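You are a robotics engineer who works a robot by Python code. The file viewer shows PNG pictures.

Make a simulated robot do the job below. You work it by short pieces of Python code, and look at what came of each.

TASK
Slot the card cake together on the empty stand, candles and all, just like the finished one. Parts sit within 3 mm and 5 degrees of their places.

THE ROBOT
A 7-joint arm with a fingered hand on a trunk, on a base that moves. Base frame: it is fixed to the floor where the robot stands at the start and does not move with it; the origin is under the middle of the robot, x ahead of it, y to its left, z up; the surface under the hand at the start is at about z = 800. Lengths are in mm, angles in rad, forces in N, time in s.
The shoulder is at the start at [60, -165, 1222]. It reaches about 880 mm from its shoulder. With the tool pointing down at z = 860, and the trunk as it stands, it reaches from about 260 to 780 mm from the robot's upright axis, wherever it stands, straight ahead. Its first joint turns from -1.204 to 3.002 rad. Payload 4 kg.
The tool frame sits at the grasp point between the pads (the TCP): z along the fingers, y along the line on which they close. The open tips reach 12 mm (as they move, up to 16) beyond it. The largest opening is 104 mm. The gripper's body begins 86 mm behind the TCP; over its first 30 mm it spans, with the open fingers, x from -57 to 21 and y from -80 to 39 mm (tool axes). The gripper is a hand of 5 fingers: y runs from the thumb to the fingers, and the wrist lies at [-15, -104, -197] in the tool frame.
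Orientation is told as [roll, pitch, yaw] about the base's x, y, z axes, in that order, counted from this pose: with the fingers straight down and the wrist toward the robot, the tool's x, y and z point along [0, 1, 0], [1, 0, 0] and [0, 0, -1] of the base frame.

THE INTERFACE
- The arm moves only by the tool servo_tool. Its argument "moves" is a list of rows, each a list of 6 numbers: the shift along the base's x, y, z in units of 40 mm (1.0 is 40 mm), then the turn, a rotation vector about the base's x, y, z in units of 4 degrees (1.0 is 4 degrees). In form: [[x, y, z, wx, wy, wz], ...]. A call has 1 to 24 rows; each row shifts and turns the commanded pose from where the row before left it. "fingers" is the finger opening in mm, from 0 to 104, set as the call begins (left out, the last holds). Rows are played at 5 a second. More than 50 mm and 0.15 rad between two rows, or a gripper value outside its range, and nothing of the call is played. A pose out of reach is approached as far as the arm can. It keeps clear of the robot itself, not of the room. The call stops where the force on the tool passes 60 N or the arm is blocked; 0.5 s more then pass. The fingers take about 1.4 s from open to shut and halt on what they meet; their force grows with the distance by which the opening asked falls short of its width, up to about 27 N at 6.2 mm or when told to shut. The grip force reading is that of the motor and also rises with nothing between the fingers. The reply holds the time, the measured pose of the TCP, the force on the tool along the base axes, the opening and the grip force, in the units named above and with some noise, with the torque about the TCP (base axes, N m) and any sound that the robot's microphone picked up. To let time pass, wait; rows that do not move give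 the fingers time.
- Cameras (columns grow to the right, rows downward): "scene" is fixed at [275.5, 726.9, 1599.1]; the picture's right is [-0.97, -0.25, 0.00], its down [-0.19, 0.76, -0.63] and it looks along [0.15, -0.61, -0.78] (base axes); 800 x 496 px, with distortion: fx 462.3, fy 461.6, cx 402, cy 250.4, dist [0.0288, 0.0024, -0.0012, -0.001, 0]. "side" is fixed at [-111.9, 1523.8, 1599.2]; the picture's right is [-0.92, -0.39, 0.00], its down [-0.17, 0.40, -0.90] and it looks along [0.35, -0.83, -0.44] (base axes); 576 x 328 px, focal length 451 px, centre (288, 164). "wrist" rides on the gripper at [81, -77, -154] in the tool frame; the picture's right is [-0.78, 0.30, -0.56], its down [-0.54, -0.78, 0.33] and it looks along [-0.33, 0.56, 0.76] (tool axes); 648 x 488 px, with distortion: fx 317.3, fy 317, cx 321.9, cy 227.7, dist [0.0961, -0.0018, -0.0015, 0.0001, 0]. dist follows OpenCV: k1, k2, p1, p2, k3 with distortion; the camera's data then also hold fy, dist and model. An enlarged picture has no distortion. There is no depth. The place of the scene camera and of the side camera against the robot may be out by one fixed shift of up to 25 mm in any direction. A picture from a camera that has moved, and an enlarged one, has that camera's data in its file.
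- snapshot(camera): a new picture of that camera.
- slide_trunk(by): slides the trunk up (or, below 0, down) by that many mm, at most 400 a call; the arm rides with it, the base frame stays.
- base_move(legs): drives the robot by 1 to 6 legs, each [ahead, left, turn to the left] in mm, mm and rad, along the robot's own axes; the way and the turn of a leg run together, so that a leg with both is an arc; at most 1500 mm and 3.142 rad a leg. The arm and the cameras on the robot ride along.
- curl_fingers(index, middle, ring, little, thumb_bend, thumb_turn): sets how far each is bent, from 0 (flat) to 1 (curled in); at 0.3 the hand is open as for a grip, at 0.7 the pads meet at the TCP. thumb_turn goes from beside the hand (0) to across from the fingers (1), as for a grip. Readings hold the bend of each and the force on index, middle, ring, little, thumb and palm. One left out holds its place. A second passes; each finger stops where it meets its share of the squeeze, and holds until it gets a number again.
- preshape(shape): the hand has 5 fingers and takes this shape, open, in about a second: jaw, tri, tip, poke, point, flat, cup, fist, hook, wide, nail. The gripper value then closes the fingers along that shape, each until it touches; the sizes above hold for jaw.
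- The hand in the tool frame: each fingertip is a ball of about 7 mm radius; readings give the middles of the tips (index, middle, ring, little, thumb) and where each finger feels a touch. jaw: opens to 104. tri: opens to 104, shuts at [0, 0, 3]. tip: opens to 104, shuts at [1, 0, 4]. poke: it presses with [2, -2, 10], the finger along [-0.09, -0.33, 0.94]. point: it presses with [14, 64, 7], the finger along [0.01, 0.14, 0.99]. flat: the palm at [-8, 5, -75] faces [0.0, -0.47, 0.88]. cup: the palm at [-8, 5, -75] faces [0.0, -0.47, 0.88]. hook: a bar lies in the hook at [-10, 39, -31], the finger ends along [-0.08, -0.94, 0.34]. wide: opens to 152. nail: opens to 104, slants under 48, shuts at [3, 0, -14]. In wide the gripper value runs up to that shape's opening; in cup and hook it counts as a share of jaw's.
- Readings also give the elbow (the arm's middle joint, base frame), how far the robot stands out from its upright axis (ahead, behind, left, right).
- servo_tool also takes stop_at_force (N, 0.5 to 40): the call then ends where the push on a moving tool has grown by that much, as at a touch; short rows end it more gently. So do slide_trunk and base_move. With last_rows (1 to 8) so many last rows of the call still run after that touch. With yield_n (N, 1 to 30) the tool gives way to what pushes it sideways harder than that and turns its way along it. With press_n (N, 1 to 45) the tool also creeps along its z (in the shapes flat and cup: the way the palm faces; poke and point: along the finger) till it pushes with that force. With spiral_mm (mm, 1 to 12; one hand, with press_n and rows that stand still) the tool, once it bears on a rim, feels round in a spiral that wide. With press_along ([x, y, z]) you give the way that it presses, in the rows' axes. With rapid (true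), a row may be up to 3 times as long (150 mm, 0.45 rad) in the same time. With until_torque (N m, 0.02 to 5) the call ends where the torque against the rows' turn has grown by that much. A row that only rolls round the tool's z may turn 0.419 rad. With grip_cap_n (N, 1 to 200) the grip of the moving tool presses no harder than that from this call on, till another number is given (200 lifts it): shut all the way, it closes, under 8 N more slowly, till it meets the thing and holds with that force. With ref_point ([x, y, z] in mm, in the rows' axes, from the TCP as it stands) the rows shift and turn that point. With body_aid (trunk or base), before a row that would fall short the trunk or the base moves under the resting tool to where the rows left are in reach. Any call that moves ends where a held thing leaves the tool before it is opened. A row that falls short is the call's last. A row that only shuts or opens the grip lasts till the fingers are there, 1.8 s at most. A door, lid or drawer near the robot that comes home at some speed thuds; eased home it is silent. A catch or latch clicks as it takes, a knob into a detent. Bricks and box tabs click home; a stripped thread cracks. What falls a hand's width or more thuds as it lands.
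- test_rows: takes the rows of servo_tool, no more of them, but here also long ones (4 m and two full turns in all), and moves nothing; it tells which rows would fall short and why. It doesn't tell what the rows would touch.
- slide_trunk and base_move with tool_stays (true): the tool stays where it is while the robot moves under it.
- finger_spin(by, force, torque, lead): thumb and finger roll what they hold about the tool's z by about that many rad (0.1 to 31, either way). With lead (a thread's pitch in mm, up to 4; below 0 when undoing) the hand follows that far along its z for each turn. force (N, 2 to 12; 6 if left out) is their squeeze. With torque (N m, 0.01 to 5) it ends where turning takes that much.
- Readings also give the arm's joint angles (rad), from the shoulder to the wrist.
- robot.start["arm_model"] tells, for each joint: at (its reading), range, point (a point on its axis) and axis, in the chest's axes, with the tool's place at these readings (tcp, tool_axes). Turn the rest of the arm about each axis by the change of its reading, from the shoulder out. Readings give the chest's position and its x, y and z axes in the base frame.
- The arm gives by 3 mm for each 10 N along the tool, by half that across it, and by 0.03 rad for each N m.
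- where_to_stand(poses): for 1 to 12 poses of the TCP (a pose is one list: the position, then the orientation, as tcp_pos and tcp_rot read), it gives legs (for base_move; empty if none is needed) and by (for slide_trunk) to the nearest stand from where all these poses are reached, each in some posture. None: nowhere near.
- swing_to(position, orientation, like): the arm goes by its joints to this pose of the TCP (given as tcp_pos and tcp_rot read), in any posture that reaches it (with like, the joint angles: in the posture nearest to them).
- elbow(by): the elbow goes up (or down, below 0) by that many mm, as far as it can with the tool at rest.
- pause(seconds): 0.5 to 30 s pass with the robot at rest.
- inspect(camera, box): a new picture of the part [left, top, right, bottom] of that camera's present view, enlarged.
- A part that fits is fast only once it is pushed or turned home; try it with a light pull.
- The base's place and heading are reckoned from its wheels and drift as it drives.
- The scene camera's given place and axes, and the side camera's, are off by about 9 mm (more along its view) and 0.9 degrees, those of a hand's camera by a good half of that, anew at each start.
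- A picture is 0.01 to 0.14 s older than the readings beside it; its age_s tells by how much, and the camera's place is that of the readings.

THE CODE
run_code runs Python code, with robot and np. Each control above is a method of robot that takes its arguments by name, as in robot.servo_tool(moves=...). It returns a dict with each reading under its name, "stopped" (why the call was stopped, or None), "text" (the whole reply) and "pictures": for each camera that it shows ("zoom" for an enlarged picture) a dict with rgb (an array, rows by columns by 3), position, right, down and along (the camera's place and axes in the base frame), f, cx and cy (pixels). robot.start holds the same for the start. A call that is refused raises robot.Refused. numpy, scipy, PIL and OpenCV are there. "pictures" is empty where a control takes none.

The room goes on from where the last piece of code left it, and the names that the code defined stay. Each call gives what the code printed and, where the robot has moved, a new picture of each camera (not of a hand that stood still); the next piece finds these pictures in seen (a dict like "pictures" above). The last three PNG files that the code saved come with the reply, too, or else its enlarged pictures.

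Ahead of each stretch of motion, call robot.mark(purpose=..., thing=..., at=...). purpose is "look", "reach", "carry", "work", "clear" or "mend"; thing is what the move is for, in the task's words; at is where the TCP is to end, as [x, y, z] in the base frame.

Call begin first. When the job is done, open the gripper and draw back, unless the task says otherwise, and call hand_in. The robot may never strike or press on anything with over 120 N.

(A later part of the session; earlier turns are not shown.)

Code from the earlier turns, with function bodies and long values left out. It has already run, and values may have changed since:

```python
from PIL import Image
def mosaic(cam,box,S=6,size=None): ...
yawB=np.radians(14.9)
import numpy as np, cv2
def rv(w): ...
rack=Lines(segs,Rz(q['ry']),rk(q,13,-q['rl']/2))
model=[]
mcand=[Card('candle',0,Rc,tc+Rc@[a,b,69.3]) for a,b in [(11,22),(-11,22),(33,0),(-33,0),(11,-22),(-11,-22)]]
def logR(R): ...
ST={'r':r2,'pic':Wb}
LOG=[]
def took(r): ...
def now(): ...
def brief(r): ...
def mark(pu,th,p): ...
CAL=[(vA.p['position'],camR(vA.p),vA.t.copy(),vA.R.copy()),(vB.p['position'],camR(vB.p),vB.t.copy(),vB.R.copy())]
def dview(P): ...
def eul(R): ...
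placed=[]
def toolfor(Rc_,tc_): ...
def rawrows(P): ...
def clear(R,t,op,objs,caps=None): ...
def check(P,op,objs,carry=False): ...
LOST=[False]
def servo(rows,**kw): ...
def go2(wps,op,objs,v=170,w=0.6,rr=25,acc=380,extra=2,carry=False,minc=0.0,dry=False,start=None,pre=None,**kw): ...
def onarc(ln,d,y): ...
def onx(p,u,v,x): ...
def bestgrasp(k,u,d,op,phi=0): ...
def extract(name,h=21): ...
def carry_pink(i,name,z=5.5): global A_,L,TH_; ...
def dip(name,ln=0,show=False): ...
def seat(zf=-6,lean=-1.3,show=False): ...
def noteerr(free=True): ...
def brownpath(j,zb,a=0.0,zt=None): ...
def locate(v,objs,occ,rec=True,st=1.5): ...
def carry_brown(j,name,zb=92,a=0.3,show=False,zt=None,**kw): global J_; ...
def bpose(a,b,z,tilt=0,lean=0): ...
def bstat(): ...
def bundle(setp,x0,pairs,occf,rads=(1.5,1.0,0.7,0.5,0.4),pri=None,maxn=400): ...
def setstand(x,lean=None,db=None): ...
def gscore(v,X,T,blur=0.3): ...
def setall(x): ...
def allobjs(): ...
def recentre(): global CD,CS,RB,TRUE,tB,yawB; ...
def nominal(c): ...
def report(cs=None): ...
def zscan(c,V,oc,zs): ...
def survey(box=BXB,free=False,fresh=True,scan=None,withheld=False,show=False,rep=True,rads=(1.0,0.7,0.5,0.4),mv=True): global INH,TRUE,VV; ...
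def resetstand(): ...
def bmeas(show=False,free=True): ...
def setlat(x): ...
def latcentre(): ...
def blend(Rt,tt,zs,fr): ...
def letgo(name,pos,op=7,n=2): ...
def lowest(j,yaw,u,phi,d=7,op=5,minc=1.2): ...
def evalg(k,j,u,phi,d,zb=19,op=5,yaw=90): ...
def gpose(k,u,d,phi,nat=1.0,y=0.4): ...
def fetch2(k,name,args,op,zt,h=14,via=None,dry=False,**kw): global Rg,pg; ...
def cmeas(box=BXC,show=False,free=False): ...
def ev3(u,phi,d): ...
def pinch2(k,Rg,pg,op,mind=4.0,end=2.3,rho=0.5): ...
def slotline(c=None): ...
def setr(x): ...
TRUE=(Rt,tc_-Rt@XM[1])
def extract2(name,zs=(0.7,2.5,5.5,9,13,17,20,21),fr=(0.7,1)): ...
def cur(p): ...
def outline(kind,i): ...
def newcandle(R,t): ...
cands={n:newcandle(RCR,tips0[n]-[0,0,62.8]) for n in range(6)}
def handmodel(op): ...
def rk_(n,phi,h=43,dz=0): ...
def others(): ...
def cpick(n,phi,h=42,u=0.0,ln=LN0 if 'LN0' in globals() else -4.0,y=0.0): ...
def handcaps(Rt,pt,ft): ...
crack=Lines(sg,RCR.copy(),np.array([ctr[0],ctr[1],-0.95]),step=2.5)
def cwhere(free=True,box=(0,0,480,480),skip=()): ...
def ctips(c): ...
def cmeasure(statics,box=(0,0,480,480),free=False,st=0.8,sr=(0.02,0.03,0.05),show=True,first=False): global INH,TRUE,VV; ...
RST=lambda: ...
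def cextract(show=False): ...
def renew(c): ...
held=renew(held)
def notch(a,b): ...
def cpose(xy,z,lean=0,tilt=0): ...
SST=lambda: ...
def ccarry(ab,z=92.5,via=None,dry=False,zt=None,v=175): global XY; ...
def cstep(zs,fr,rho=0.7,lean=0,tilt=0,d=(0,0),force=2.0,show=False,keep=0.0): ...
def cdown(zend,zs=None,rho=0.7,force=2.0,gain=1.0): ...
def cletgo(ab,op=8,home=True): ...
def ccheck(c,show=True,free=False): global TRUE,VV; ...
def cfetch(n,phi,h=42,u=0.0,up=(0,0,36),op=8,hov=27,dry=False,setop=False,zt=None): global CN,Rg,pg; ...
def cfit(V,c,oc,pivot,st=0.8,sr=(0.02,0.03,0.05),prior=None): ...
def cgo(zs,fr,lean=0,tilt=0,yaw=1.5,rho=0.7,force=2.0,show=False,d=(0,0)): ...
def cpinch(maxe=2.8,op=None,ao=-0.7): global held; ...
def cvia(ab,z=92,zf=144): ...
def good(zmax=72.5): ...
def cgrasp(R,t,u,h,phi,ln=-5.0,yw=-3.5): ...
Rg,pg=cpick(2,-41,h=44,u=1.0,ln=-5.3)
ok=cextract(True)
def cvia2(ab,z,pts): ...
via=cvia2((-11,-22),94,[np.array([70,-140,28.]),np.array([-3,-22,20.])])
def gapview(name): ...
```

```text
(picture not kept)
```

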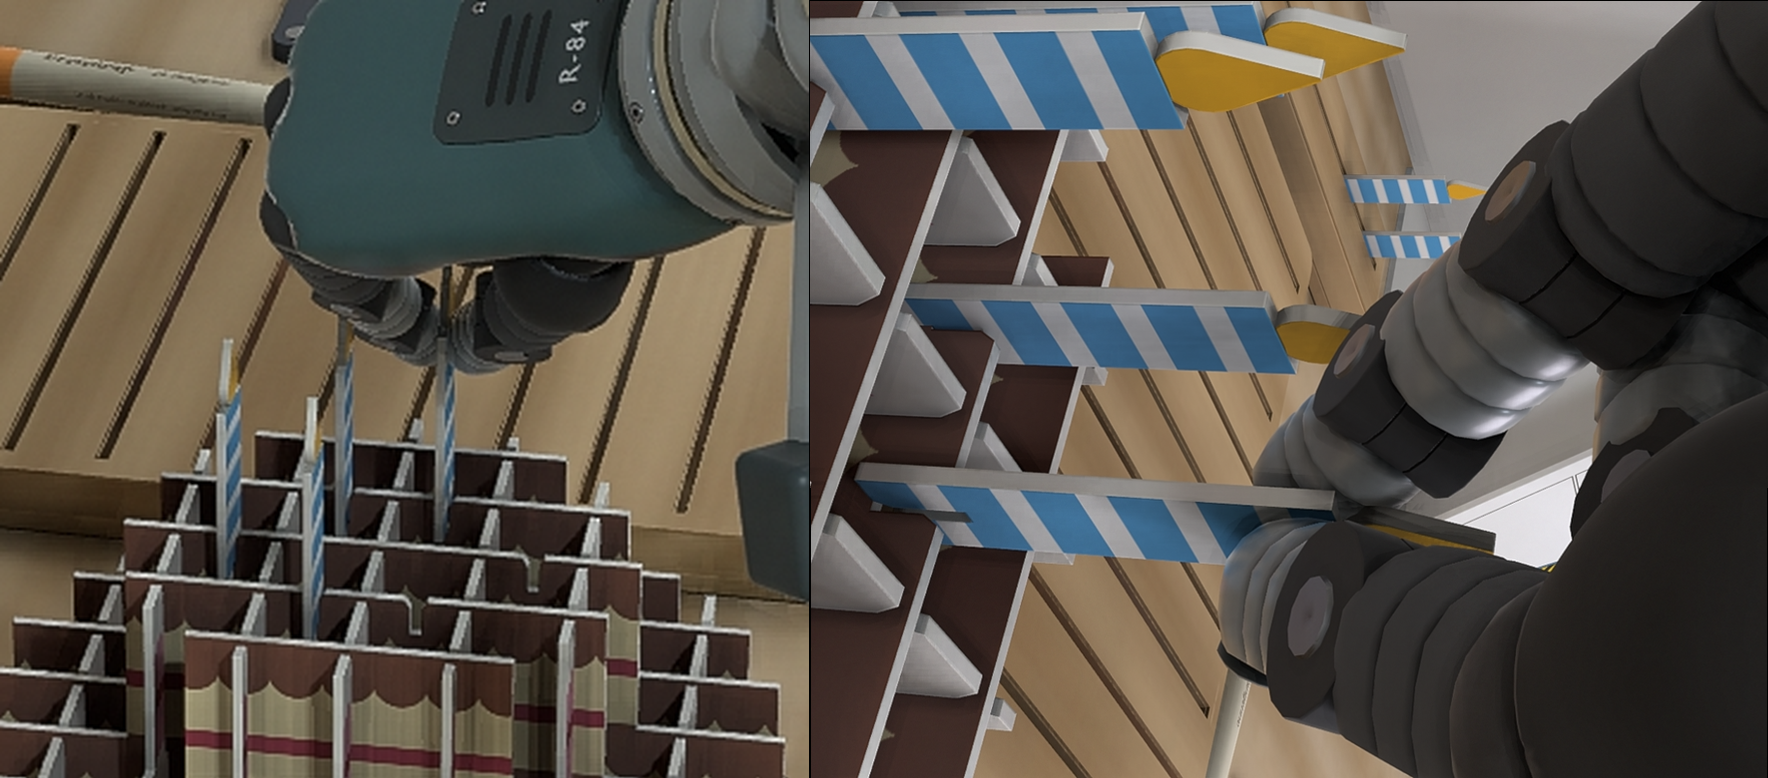

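```python
f=cgo([78.7,76.3,74,73],[0.8,1],lean=-0.2,tilt=0.3,yaw=0,rho=0.8,d=(-0.1,0));print(clear(*TRUE,0,placed),clear(*TRUE,5,placed));gapview('gap2.png')
```

```text
total [-0.77  0.3  -6.5 ] [-0.3  -0.05  0.09]
tcpW [-11.69 -19.61 120.94] rot [-41.66  -7.    -3.07] F [ 0.56  0.58 -0.5 ] T [ 0.   -0.03  0.  ] w 0.3 gf 5.1 stop None t 390.8
[5.5, 0.0, 0.0, 0.0, 5.5, 0.0] [0.8, 5.9, 4.8] [0.2, -6.4, 3.0]
cam shift [-0.36  0.55 -0.27] [-0.02 -0.12  0.04] inl 0.83 4512 sig [0.02 0.04 0.05]
n [ 0.01  0.88 -0.52  0.    0.01 -0.1 ] 0.0
fit 0.9 [(169, 178, 0.024), (81, 100, 0.124)] sig [0.18 0.42 0.16] [0.75 0.33 0.35]
candle [-11.35 -21.36  73.11] [-0.02 -0.07 -0.13] slot top [-11.36 -21.36  81.31] in hand [ 7.1  41.64 -2.93] tips [ 5.94 -0.3  44.48 -6.48  0.49 44.6  -0.48  0.35 44.95] true [-11.85 -19.03 120.9 ]
off foot [-0.25  0.53] slot [-0.26  0.53]
(3.7, 'idx2', ('candle', 0, [12.0, -22.0])) (2.0, 'idx3', ('candle', 0, [12.0, -22.0]))
at 391 s; pictures: scene, wrist, side, t1.png, gap2.png
```

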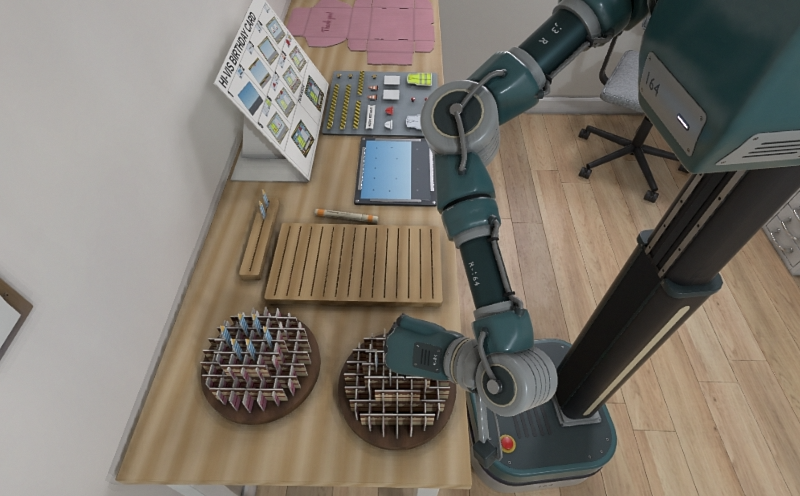

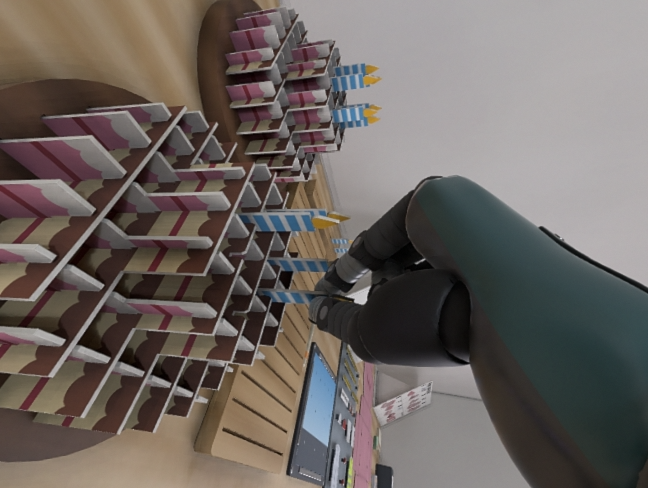

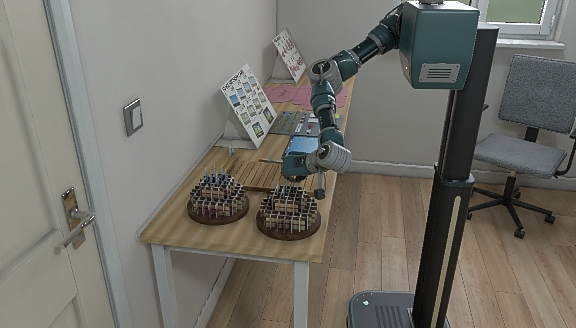

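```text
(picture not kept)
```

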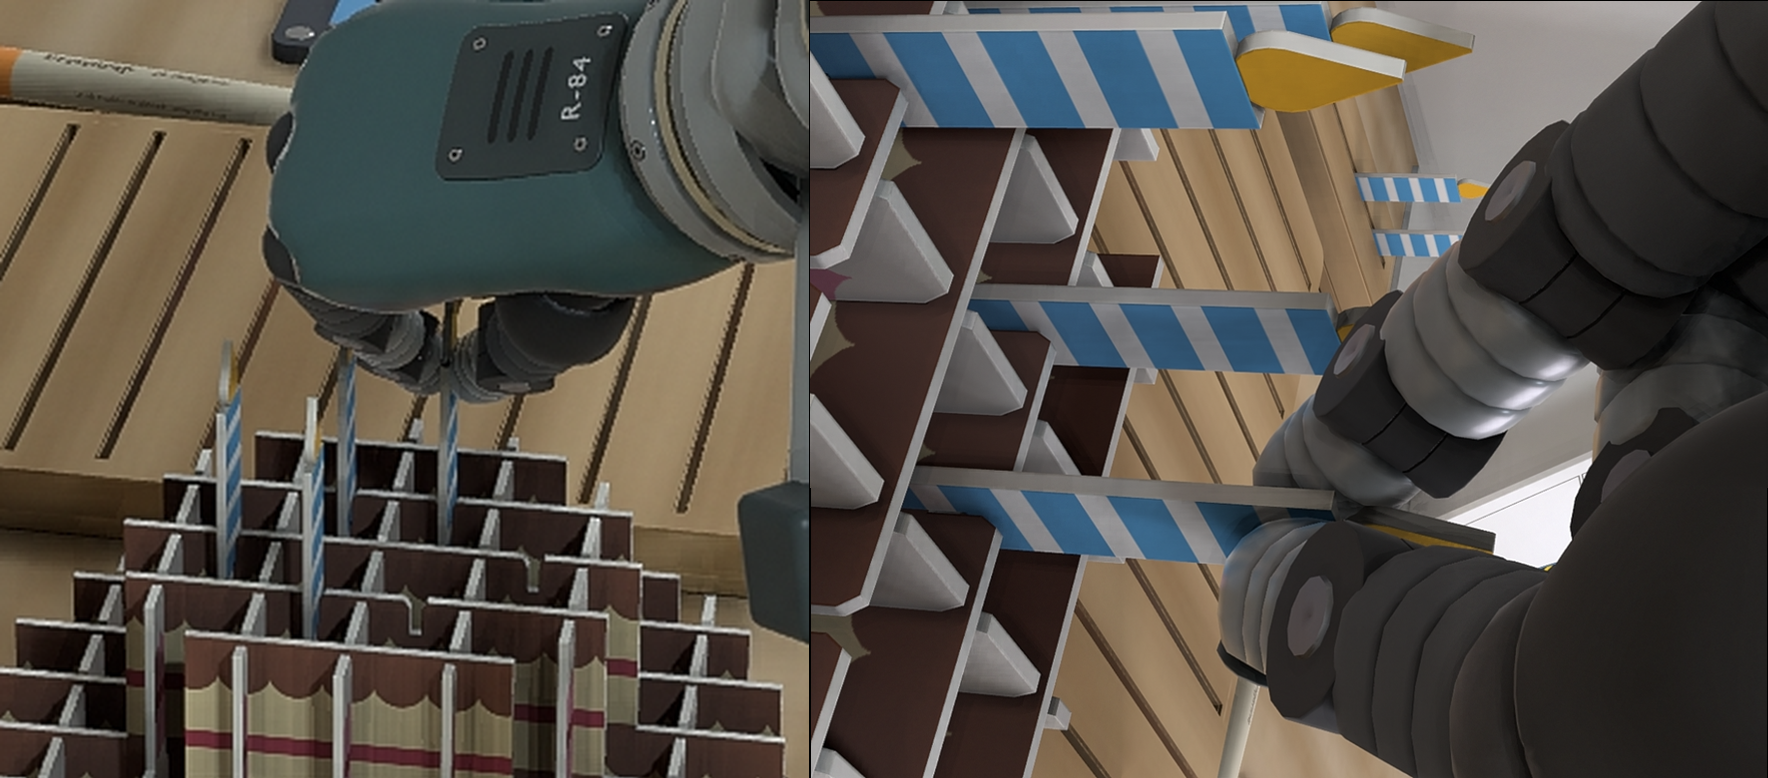

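```python
R,t=TRUE
r=servo(rawrows([TRUE]+[(R,t+[0,-0.2,-z]) for z in (2.2,3.6)]),stop_at_force=2.0);print(r['finger forces'])
cletgo((-11,-22),op=6,home=False);ccheck(held);print(clear(*TRUE,5,[p for p in placed if p is not held]),clear(*TRUE,5,[held]));gapview('gap3.png')
```

```text
tcpW [-12.17 -19.67 116.3 ] rot [-41.71  -7.    -3.08] F [ 0.05  0.19 -0.6 ] T [0.   0.   0.01] w 0.3 gf 5.0 stop None t 391.7
[5.5, 0.1, 0.1, 0.1, 5.5, 0.0]
tcpW [-11.49 -19.89 116.21] rot [-41.73  -7.08  -3.19] F [-0.95 -0.48  0.2 ] T [0.   0.02 0.  ] w 5.9 gf 0.0 stop None t 393.5
[  1.1  10.2   3.3  -9.4  -5.1 -51.3   0.  -11.3   3.1] [0.0, 0.0, 0.0, 0.1, 0.0, 0.0] []
cam shift [-0.88 -0.25  0.46] [ 0.05 -0.05  0.09] inl 0.78 4425 sig [0.03 0.05 0.05]
true [-12.07 -19.98 116.59] [-41.67  -7.16  -3.13]
n [-0.21  0.14 -1.22  0.   -0.04 -0.13] 0.0
fit 0.92
candle (-11, -22) d [-0.1  0.1 -0.1] rot [ 0.3  0.2 -0.5]
tips [  9.39   0.81  46.01 -12.03   0.04  43.96  -1.17   0.18  44.96]
(1.0, 'idx2', ('candle', 0, [12.0, -22.0])) (-0.1, 'idx3', ('candle', 0, [-11.0, -22.0]))
at 393 s; pictures: scene, wrist, side, t1.png, cc154.png, gap3.png
```

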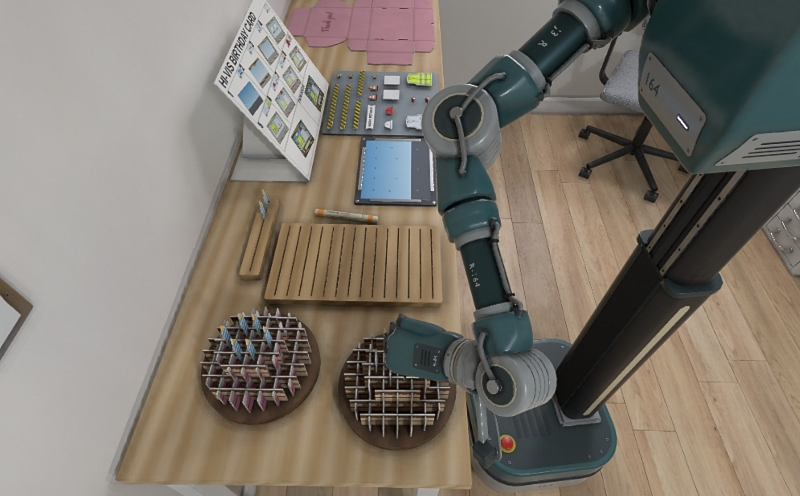

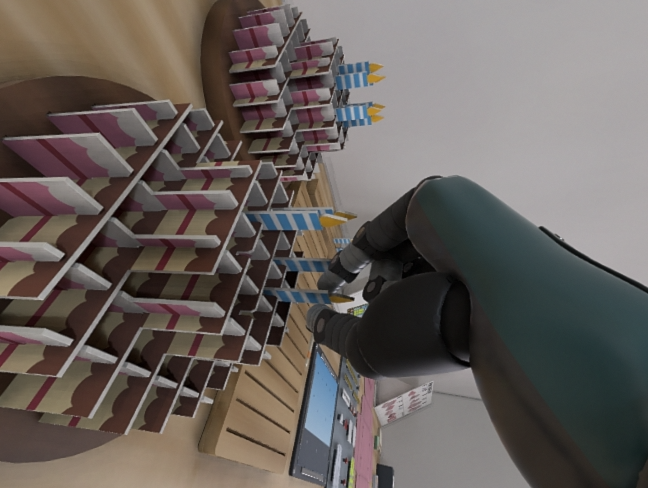

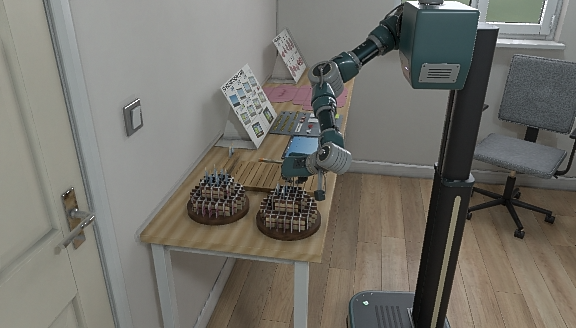

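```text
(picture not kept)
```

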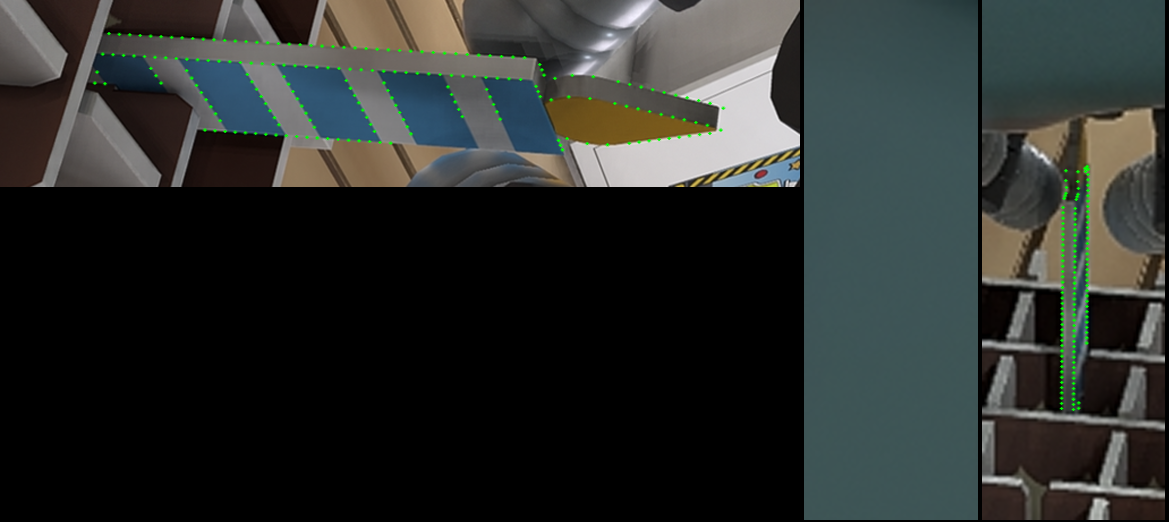

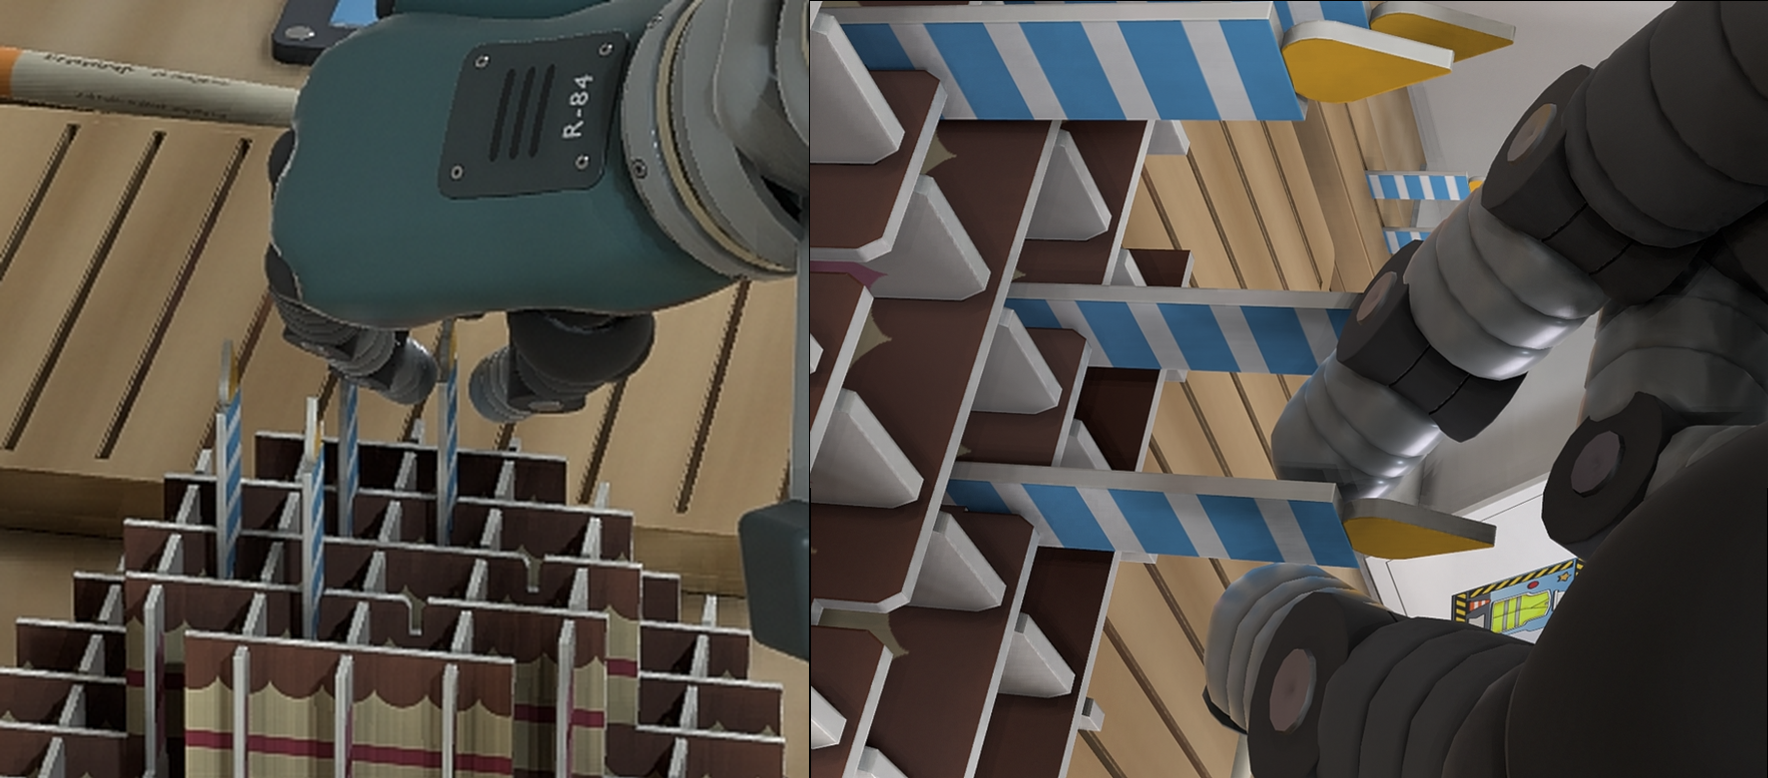

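```python
def cfetch2(n,phi,h,u,pre,op=7.3,hov=28,dry=False,**kw):
    global Rg,pg,CN
    CN=(n,phi,h,u);Rg,pg=cpick(n,phi,h=h,u=u,ln=-5.5);R,t=TRUE
    PRE=[TRUE]+[(R,t+np.array(d,float)) for d in pre];t1=PRE[-1][1]
    wps=[(R,t1+[0,-2,22]),(rv(logR(Rg@R.T)*0.4)@R,np.array([95,-160,t1[2]+22])),(Rg,np.array([pg[0]-14,pg[1]+10,112])),(Rg,pg+[0,0,hov])]
    k=dict(rr=[14,60,30],v=190,start=PRE[-1],pre=PRE[:-1])
    P=go2(wps,op,others(),dry=True,**k);print([check(P[i:i+2],op,others())[0] for i in range(len(P)-1)])
    if dry: return
    mark('reach','candle',pg);r=go2(wps,op,others(),minc=0.3,**k,**kw)
    cwhere();print('err',TRUE[1]-pg-[0,0,hov],eul(TRUE[0]@Rg.T),r['fingertips'][0],r['fingertips'][4])
pre=[(0.3,2.5,2.5),(0.9,7,8),(1.2,11,17)]
for d in [(0,0,0)]+pre: print([clear(TRUE[0],TRUE[1]+d,7.3,[c])[0] for c in placed[-4:]])
cfetch2(1,-41,44,1.0,pre,dry=True)
```

```text
[13.5, 0.4, 7.3, 1.2]
[14.6, 1.6, 7.6, 1.5]
[16.1, 2.7, 9.6, 2.5]
[19.1, 7.4, 13.9, 5.9]
rows 21 clear (1.5, 'idx3', ('candle', 0, [-11.0, -22.0]), [-12.0, -17.0, 119.0]) aim [ 297.15 -390.58   62.11] [-40.86  -6.04  -2.65]
[1.5, 2.5, 5.9, 8.0, 6.6, 13.4, 30.9, 51.1, 74.6, 99, 99, 99, 99, 99, 99, 99, 68.1, 42.3, 21.7, 9.8, 4.6]
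at 393 s; pictures: none, as the robot has not moved
```

```python
cfetch2(1,-41,44,1.0,pre)
ok=cpinch();print(ok)
```

```text
rows 21 clear (1.5, 'idx3', ('candle', 0, [-11.0, -22.0]), [-12.0, -17.0, 119.0]) aim [ 297.15 -390.58   62.11] [-40.86  -6.04  -2.65]
[1.5, 2.5, 5.9, 8.0, 6.6, 13.4, 30.9, 51.1, 74.6, 99, 99, 99, 99, 99, 99, 99, 68.1, 42.3, 21.7, 9.8, 4.6]
rows 21 clear (1.5, 'idx3', ('candle', 0, [-11.0, -22.0]), [-12.0, -17.0, 119.0]) aim [ 297.15 -390.58   62.11] [-40.86  -6.04  -2.65]
tcpW [ 296.71 -390.64   64.39] rot [-40.83  -5.88  -2.57] F [-0.27  0.58 -0.9 ] T [ 0.   -0.02  0.01] w 5.7 gf 0.0 stop None t 399.3
cam shift [-0.2   0.86 -1.66] [-0.24 -0.13 -0.01] inl 0.93 769 sig [0.19 0.33 0.24]
true [ 296.6  -390.01   63.59] [-41.06  -6.01  -2.61]
n [-0.54  0.58  1.47 -0.2   0.04  0.02] 0.0
err [-0.55  0.58  1.48] [-0.2   0.04  0.02] [1.1, 10.2, 3.3] [0.0, -11.3, 3.1]
step [ -0.15  -0.58 -29.48] [ 0.2  -0.04 -0.02]
tcpW [ 296.14 -390.53   33.73] rot [-40.89  -5.77  -2.5 ] F [ 0.15 -0.24  0.4 ] T [0.02 0.01 0.02] w 5.7 gf 0.0 stop None t 400.9
cam shift [ 0.46  0.06 -0.73] [-0.14 -0.16 -0.09] inl 0.89 633 sig [0.15 0.2  0.2 ]
true [ 296.49 -390.71   33.62] [-41.04  -5.9   -2.63]
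n [-0.13  0.05 -0.03 -0.23  0.15 -0.03] 0.0
err [-0.66 -0.13 -0.49] [  9.9    1.63  44.32 -11.55   0.55  42.79  -0.66   0.85  43.52]
tcpW [ 296.27 -390.7    33.88] rot [-40.91  -5.85  -2.51] F [-0.   -0.41  0.2 ] T [ 0.03  0.03 -0.01] w 0.0 gf 5.2 stop None t 402.5
[0.9, 5.0, 4.1] [-0.1, -8.1, 3.2] [5.0, 0.1, 0.0, 0.0, 4.9, 0.0]
cam shift [ 0.54  0.03 -0.3 ] [-0.1   0.   -0.06] inl 0.86 459 sig [0.17 0.19 0.19]
n [ 0.01 -0.08  0.22 -0.21  0.24  0.01] 0.0
fit 0.88 [(135, 142, 0.023), (110, 138, 0.208)] sig [0.31 0.74 0.33] [0.8  0.34 0.41]
candle [ 296.77 -392.91  -12.4 ] [ 1.   -1.25 -0.23] slot top [ 296.59 -393.05   -4.2 ] in hand [ 4.73 42.02 -1.84] tips [ 6.16  0.8  43.02 -7.01  0.66 43.22  0.71  0.9  43.4 ] true [ 296.63 -390.84   33.87]
True
at 402 s; pictures: scene, wrist, side, t1.png, t0.png
```

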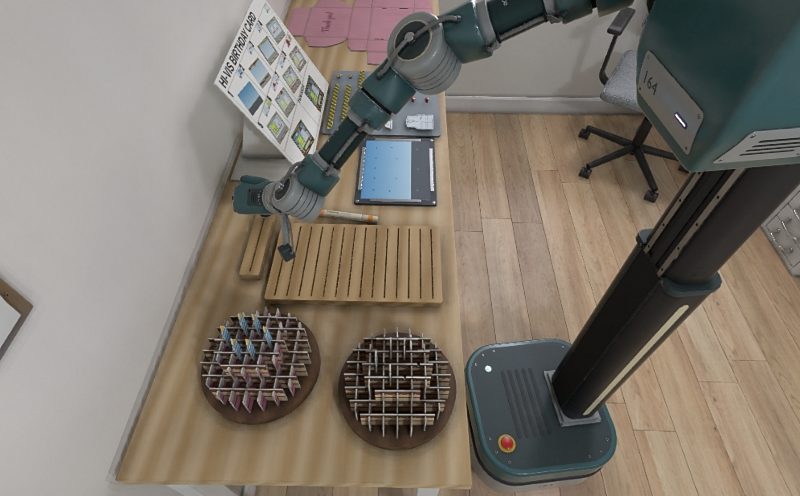

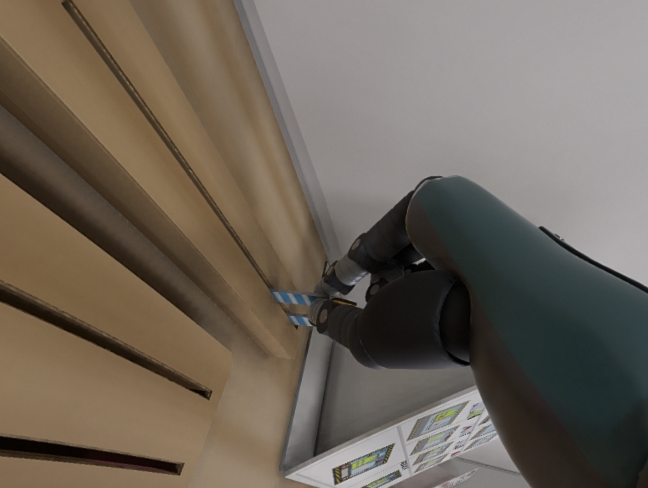

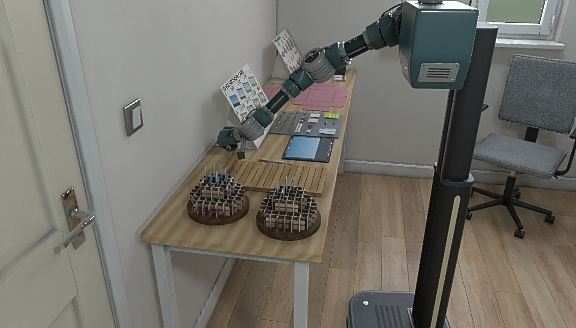

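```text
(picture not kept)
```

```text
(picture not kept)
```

```python
ok=cextract();print(ok)
via=cvia((-11,22),94,146);ccarry((-11,22),z=94,via=via,dry=True)
P=[TRUE,(TRUE[0],TRUE[1]+[0,0,62])]+via+[toolfor(*cpose(notch(-11,22),69))]
print(robot.test_rows(moves=rawrows(P))['text'][:200])
for z in (81,75,72,69): print(z,[clear(*toolfor(*cpose(notch(-11,22),z)),op,placed)[:2] for op in (0,7)])
```

```text
tcpW [ 296.84 -392.11   51.92] rot [-41.05  -5.79  -2.57] F [-0.24 -0.15  0.2 ] T [0.01 0.01 0.04] w 0.0 gf 4.9 stop None t 404.0
[5.1, 0.1, 0.1, 0.0, 5.1, 0.0] [0.9, 5.0, 4.1] [-0.2, -6.7, 3.4]
cam shift [-0.82  0.57  0.69] [ 0.03 -0.09  0.04] inl 0.88 538 sig [0.22 0.21 0.22]
n [-0.92 -0.69 -0.02 -0.21  0.17  0.02] 0.0
fit 0.85 [(200, 216, 0.025), (41, 46, 0.093), (162, 213, 0.201)] sig [0.2  0.46 0.26] [0.57 0.26 0.3 ]
candle [ 293.52 -394.42    6.72] [-1.1   2.34  0.01] slot top [ 293.86 -394.27   14.91] in hand [ 8.1  39.87 -3.47] tips [ 6.3   0.1  43.11 -5.46 -0.19 42.59  0.83  0.21 43.15] true [ 296.22 -391.45   52.64]
True
rows 22 clear (7.1, 'inail', ('candle', 0, [11.0, 22.0]), [-10.0, 24.0, 140.0]) aim [-10.31  24.15 140.04] [-39.89  -7.99  -3.76]
[19.0, 19.0, 20.7, 40.4, 72.4, 99, 99, 99, 99, 99, 99, 99, 99, 92.9, 61.2, 30.5, 15.3, 16.4, 16.5, 19.5, 10.4, 7.1]
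would fall short: row 3, 4 (row 3: joint 2, 6 at its end (1 is at the shoulder); short by 19.0 mm and 0.0 rad; the last pose is in reach with the trunk moved by -350.0 mm; with body_aid the robot look
81 [(2.7, 'idx3'), (0.2, 'idx3')]
75 [(1.5, 'idx3'), (-0.9, 'idx3')]
72 [(0.7, 'idx2'), (-1.4, 'idx3')]
69 [(0.1, 'idx2'), (-1.6, 'idx3')]
at 404 s; pictures: scene, wrist, side, t1.png
```

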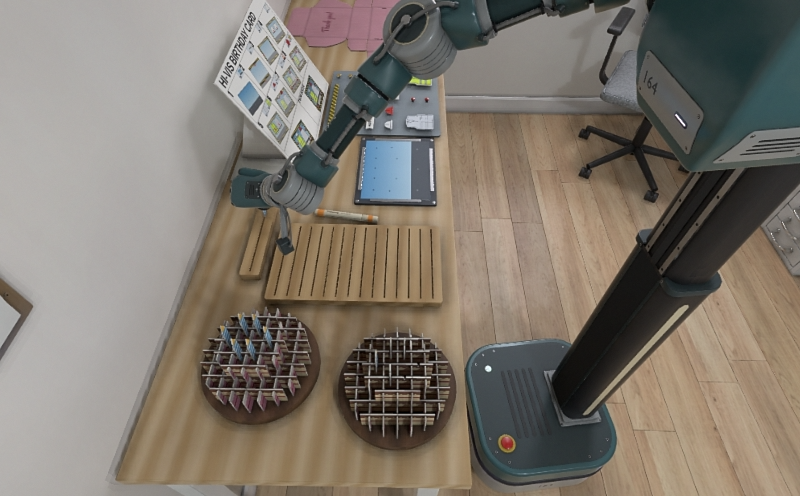

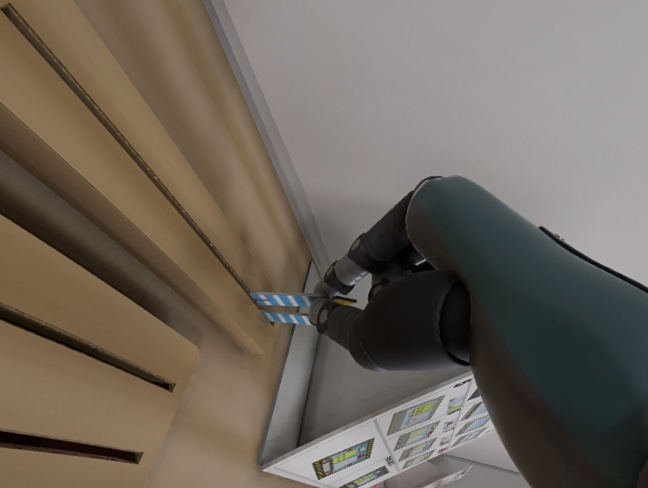

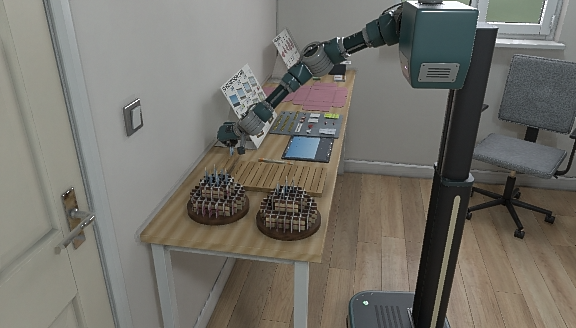

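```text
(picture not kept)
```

```python
def tr(P):
    t=robot.test_rows(moves=rawrows([TRUE]+P))['text'];return t.split('\nfingertips')[0]
up_=(TRUE[0],TRUE[1]+[0,0,62]);xy=notch(-11,22)
T=lambda z,d=(0,0):toolfor(*cpose(xy+np.array(d),z))
print(tr([up_]+via+[T(69)]))
print(tr([up_,via[0],T(115,(-28,-60)),T(110,(-26,0)),T(94),T(69)]))
print(tr([up_,via[0],T(94),T(69)]))
print([l['joint angles'] for l in LOG[-7:]])
```

```text
would fall short: row 3, 4 (row 3: joint 2, 6 at its end (1 is at the shoulder); short by 19.0 mm and 0.0 rad; the last pose is in reach with the trunk moved by -350.0 mm; with body_aid the robot looks for a place from which the rows are in reach)
would fall short: row 4, 5, 6 (row 4: joint 2, 6 at its end (1 is at the shoulder); short by 36.0 mm and 0.0 rad; the last pose is in reach with the trunk moved by -350.0 mm; with body_aid the robot looks for a place from which the rows are in reach)
would fall short: row 3, 4 (row 3: joint 2, 6 at its end (1 is at the shoulder); short by 10.0 mm and 0.0 rad; the last pose is in reach with the trunk moved by -350.0 mm; with body_aid the robot looks for a place from which the rows are in reach)
[[1.075, -0.337, -2.012, 1.187, 0.585, -2.014, 1.588], [1.056, -0.333, -1.998, 1.178, 0.553, -2.018, 1.576], [1.056, -0.332, -2.0, 1.18, 0.553, -2.018, 1.576], [1.154, 0.33, -1.998, 0.819, 0.408, -1.061, 1.21], [1.08, 0.258, -1.988, 0.649, 0.394, -0.979, 1.211], [1.08, 0.258, -1.988, 0.651, 0.393, -0.979, 1.213], [1.136, 0.307, -2.021, 0.768, 0.419, -1.03, 1.225]]
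at 404 s; pictures: scene, wrist, side
```

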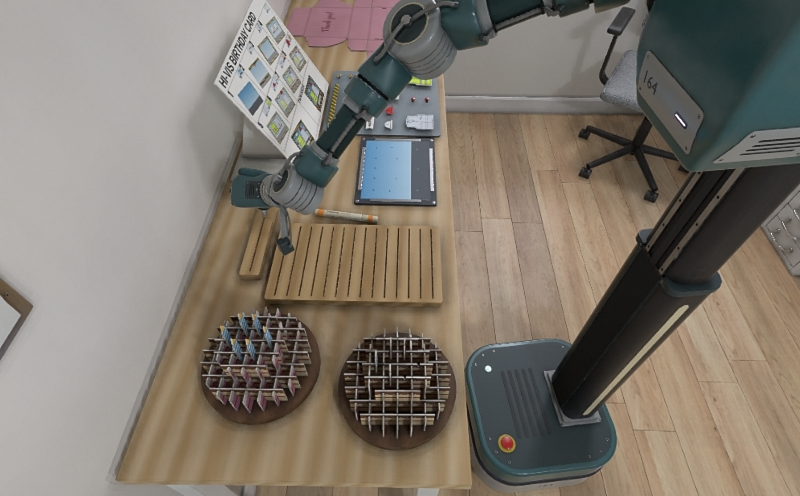

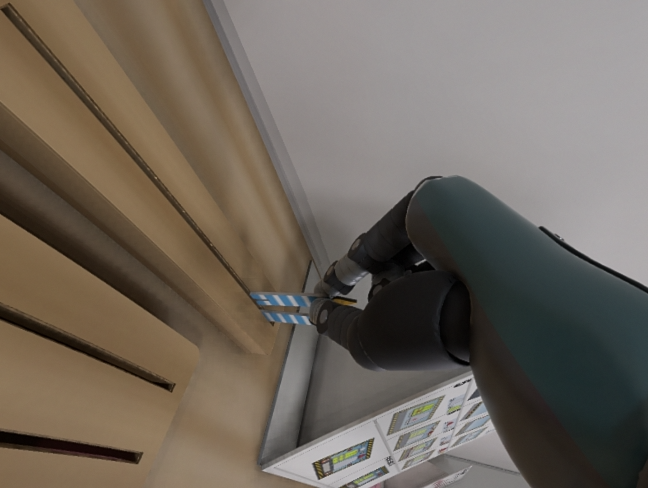

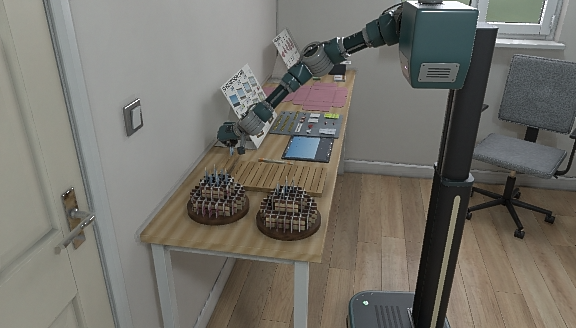

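```python
def sh(P,d): return [(R,t-np.array(d,float)) for R,t in P]
last=[cpick(0,-5,h=40,ln=-5.5)];last=[(last[0][0],last[0][1]+[0,0,80])]+last+[cgrasp(np.eye(3),np.array([-33,0,146.]),0,40,-5),cgrasp(np.eye(3),np.array([-33,0,69.]),0,40,-5)]
for d in ((0,70,0),(0,90,0),(0,110,0),(-30,90,0)):
    print(d,tr([up_]+sh(via+[T(69,(0,14)),T(130,(0,14))]+last,d))[:130])
print(ST['r']['robot x, y, heading'],np.degrees(yawB))
```

```text
(0, 70, 0) every row is in reach
(0, 90, 0) every row is in reach
(0, 110, 0) every row is in reach
(-30, 90, 0) every row is in reach
[-26.2, 125.5, 0.348] 14.101749481603985
at 404 s; pictures: scene, wrist, side
```

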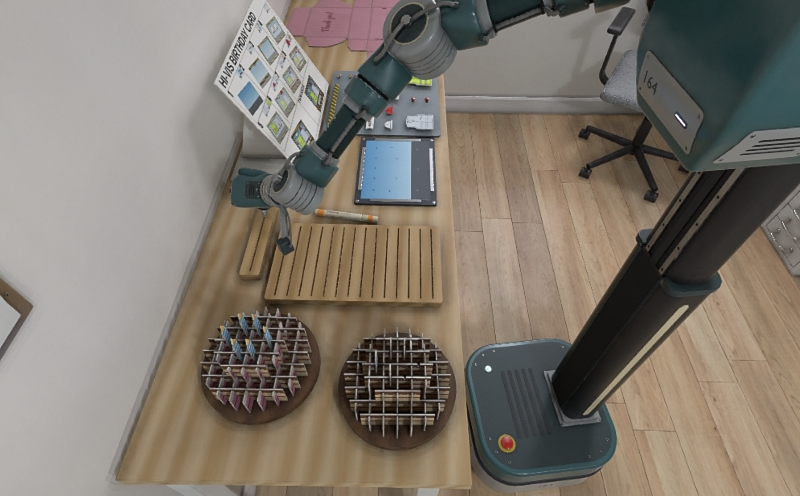

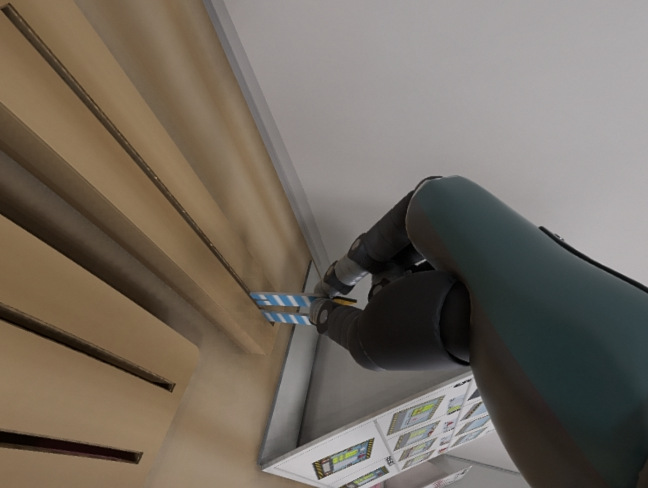

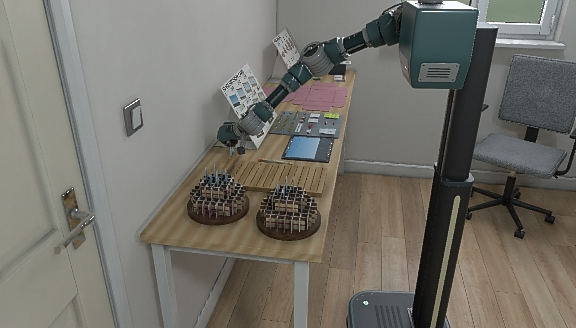

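```python
R,t=TRUE;Rt,pt=T(94);mark('carry','candle',T(69)[1])
r=go2([(R,t+[0,0,45]),(rv(logR(Rt@R.T)*0.4)@R,np.array([235,-352,140.]))],0,others(),rr=25,carry=True,v=175,acc=320,extra=0,minc=3);print(r['finger forces'])
r=robot.base_move(legs=[[0,85,0]]);took(r);LOST[0]=True;brief(r);print(r['finger forces'],r['robot x, y, heading'],r['fingertips'][0],r['fingertips'][4])
ncal=len(CAL);Rn,tn=now()
cmeasure([rack,crack]+model+mcand+list(cands.values()),st=1.2,sr=(0.04,0.03,0.05));print(TRUE[1]-tn,eul(TRUE[0]@Rn.T))
```

```text
rows 8 clear (19.0, 'card', ('candle', 0, [296.0, -428.0]), [296.0, -391.0, 58.0]) aim [ 235. -352.  140.] [-40.57  -6.73  -3.05]
tcpW [ 235.96 -351.02  140.38] rot [-40.66  -6.32  -3.03] F [ 0.39 -0.51 -0.7 ] T [-0.02  0.    0.  ] w 0.0 gf 4.9 stop None t 406.0
[5.0, 0.1, 0.0, 0.1, 5.1, 0.0]
tcpW [ 227.08 -271.22  139.  ] rot [-40.88  -6.13  -3.09] F [0.15 0.99 0.6 ] T [ 0.   -0.03 -0.02] w 0.0 gf 4.8 stop None t 407.6
[4.8, 0.1, 0.0, 0.0, 4.7, 0.1] [-53.0, 204.1, 0.342] [0.9, 5.0, 4.1] [-0.2, -7.7, 3.1]
cam shift [-2.02  0.33  1.14] [ 0.19 -0.34  0.13] inl 0.8 733 sig [0.2  0.33 0.38]
n [-8.82 81.5  -0.07 -0.07  0.2  -0.13] 1.0
fit 0.93 [(201, 212, 0.024), (15, 19, 0.158), (199, 215, 0.166)] sig [0.19 0.44 0.22] [0.56 0.24 0.3 ]
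candle [ 224.55 -273.73   93.17] [ 0.31  0.95 -0.97] slot top [ 224.69 -273.77  101.37] in hand [ 7.77 40.91 -2.49] tips [ 5.84  1.47 43.94 -6.94  1.21 43.64  0.37  1.51 44.04] true [ 225.75 -270.55  140.07]
[-1.34  0.67  1.07] [ 0.19 -0.34  0.13]
at 408 s; pictures: scene, wrist, side, cm159.png
```

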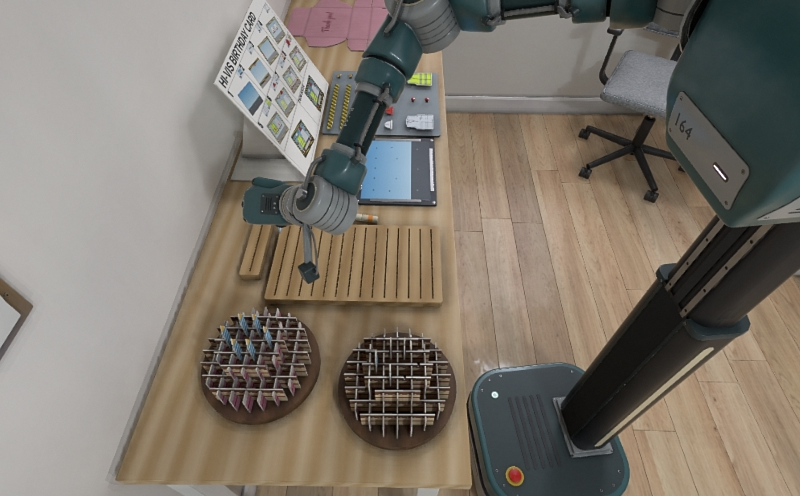

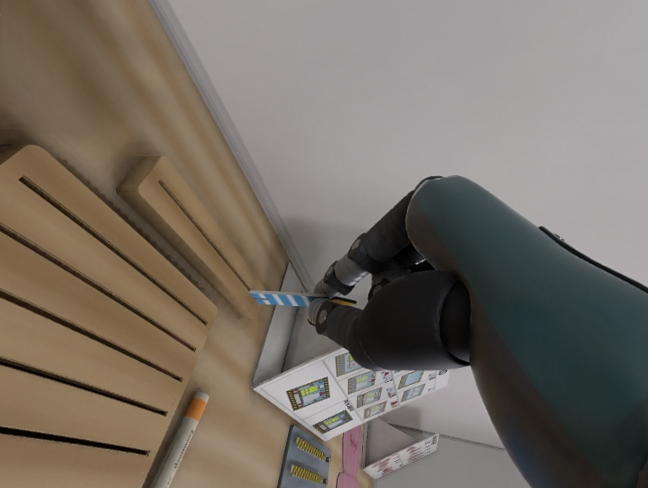

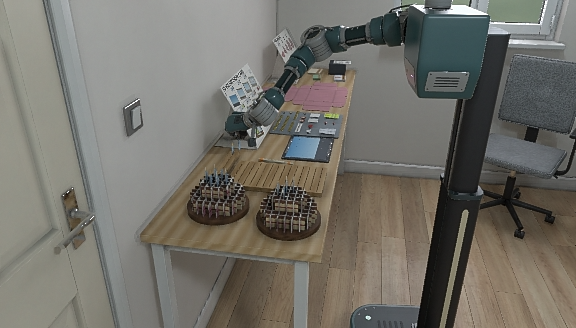

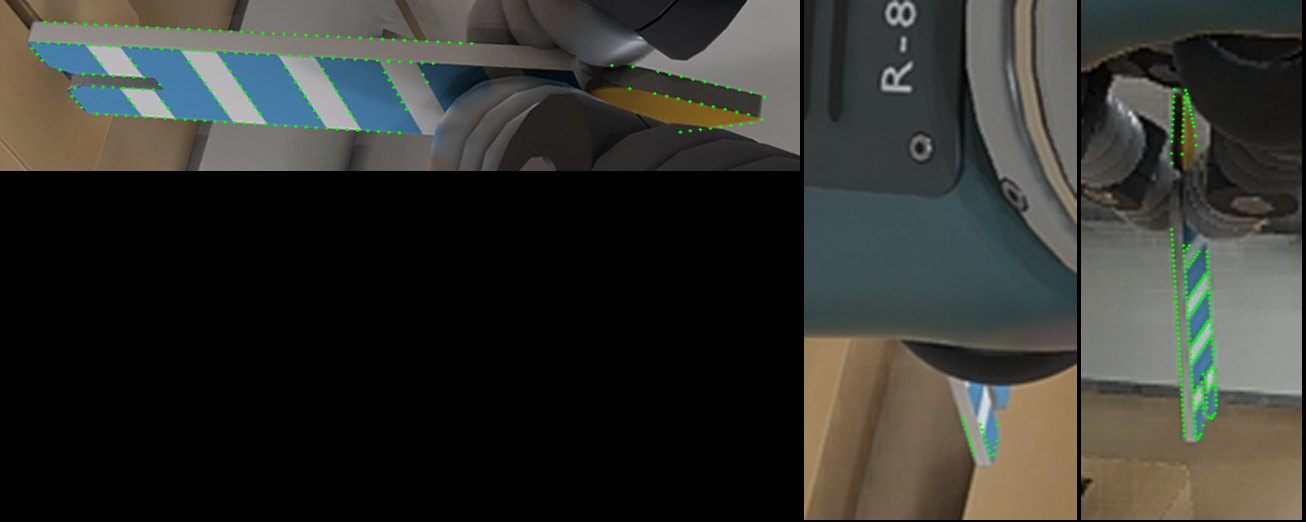

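```python
XY=notch(-11,22);Rt,pt=toolfor(*cpose(XY+[-1,0],95));R,t=TRUE;zt=pt[2]+51
wps=[(rv(logR(Rt@R.T)*0.6)@R,np.array([95,-125,zt+3])),(Rt,np.array([pt[0],pt[1]+3,zt+2])),(Rt,pt)]
print(tr(wps+[T(69)])[:200])
P=go2(wps,0,others(),rr=[60,12],carry=True,v=175,acc=320,dry=True);print([check(P[i:i+2],0,others(),True)[0] for i in range(len(P)-1)])
```

```text
every row is in reach
rows 16 clear (9.3, 'card', ('brown', 1, [-0.0, 22.0]), [-12.0, 26.0, 142.0]) aim [-11.75  25.51 141.89] [-40.93  -7.66  -2.78]
[99, 99, 99, 99, 99, 99, 99, 96.6, 64.5, 32.6, 15.2, 15.4, 17.3, 21.0, 12.8, 9.3]
at 408 s; pictures: scene, wrist, side
```

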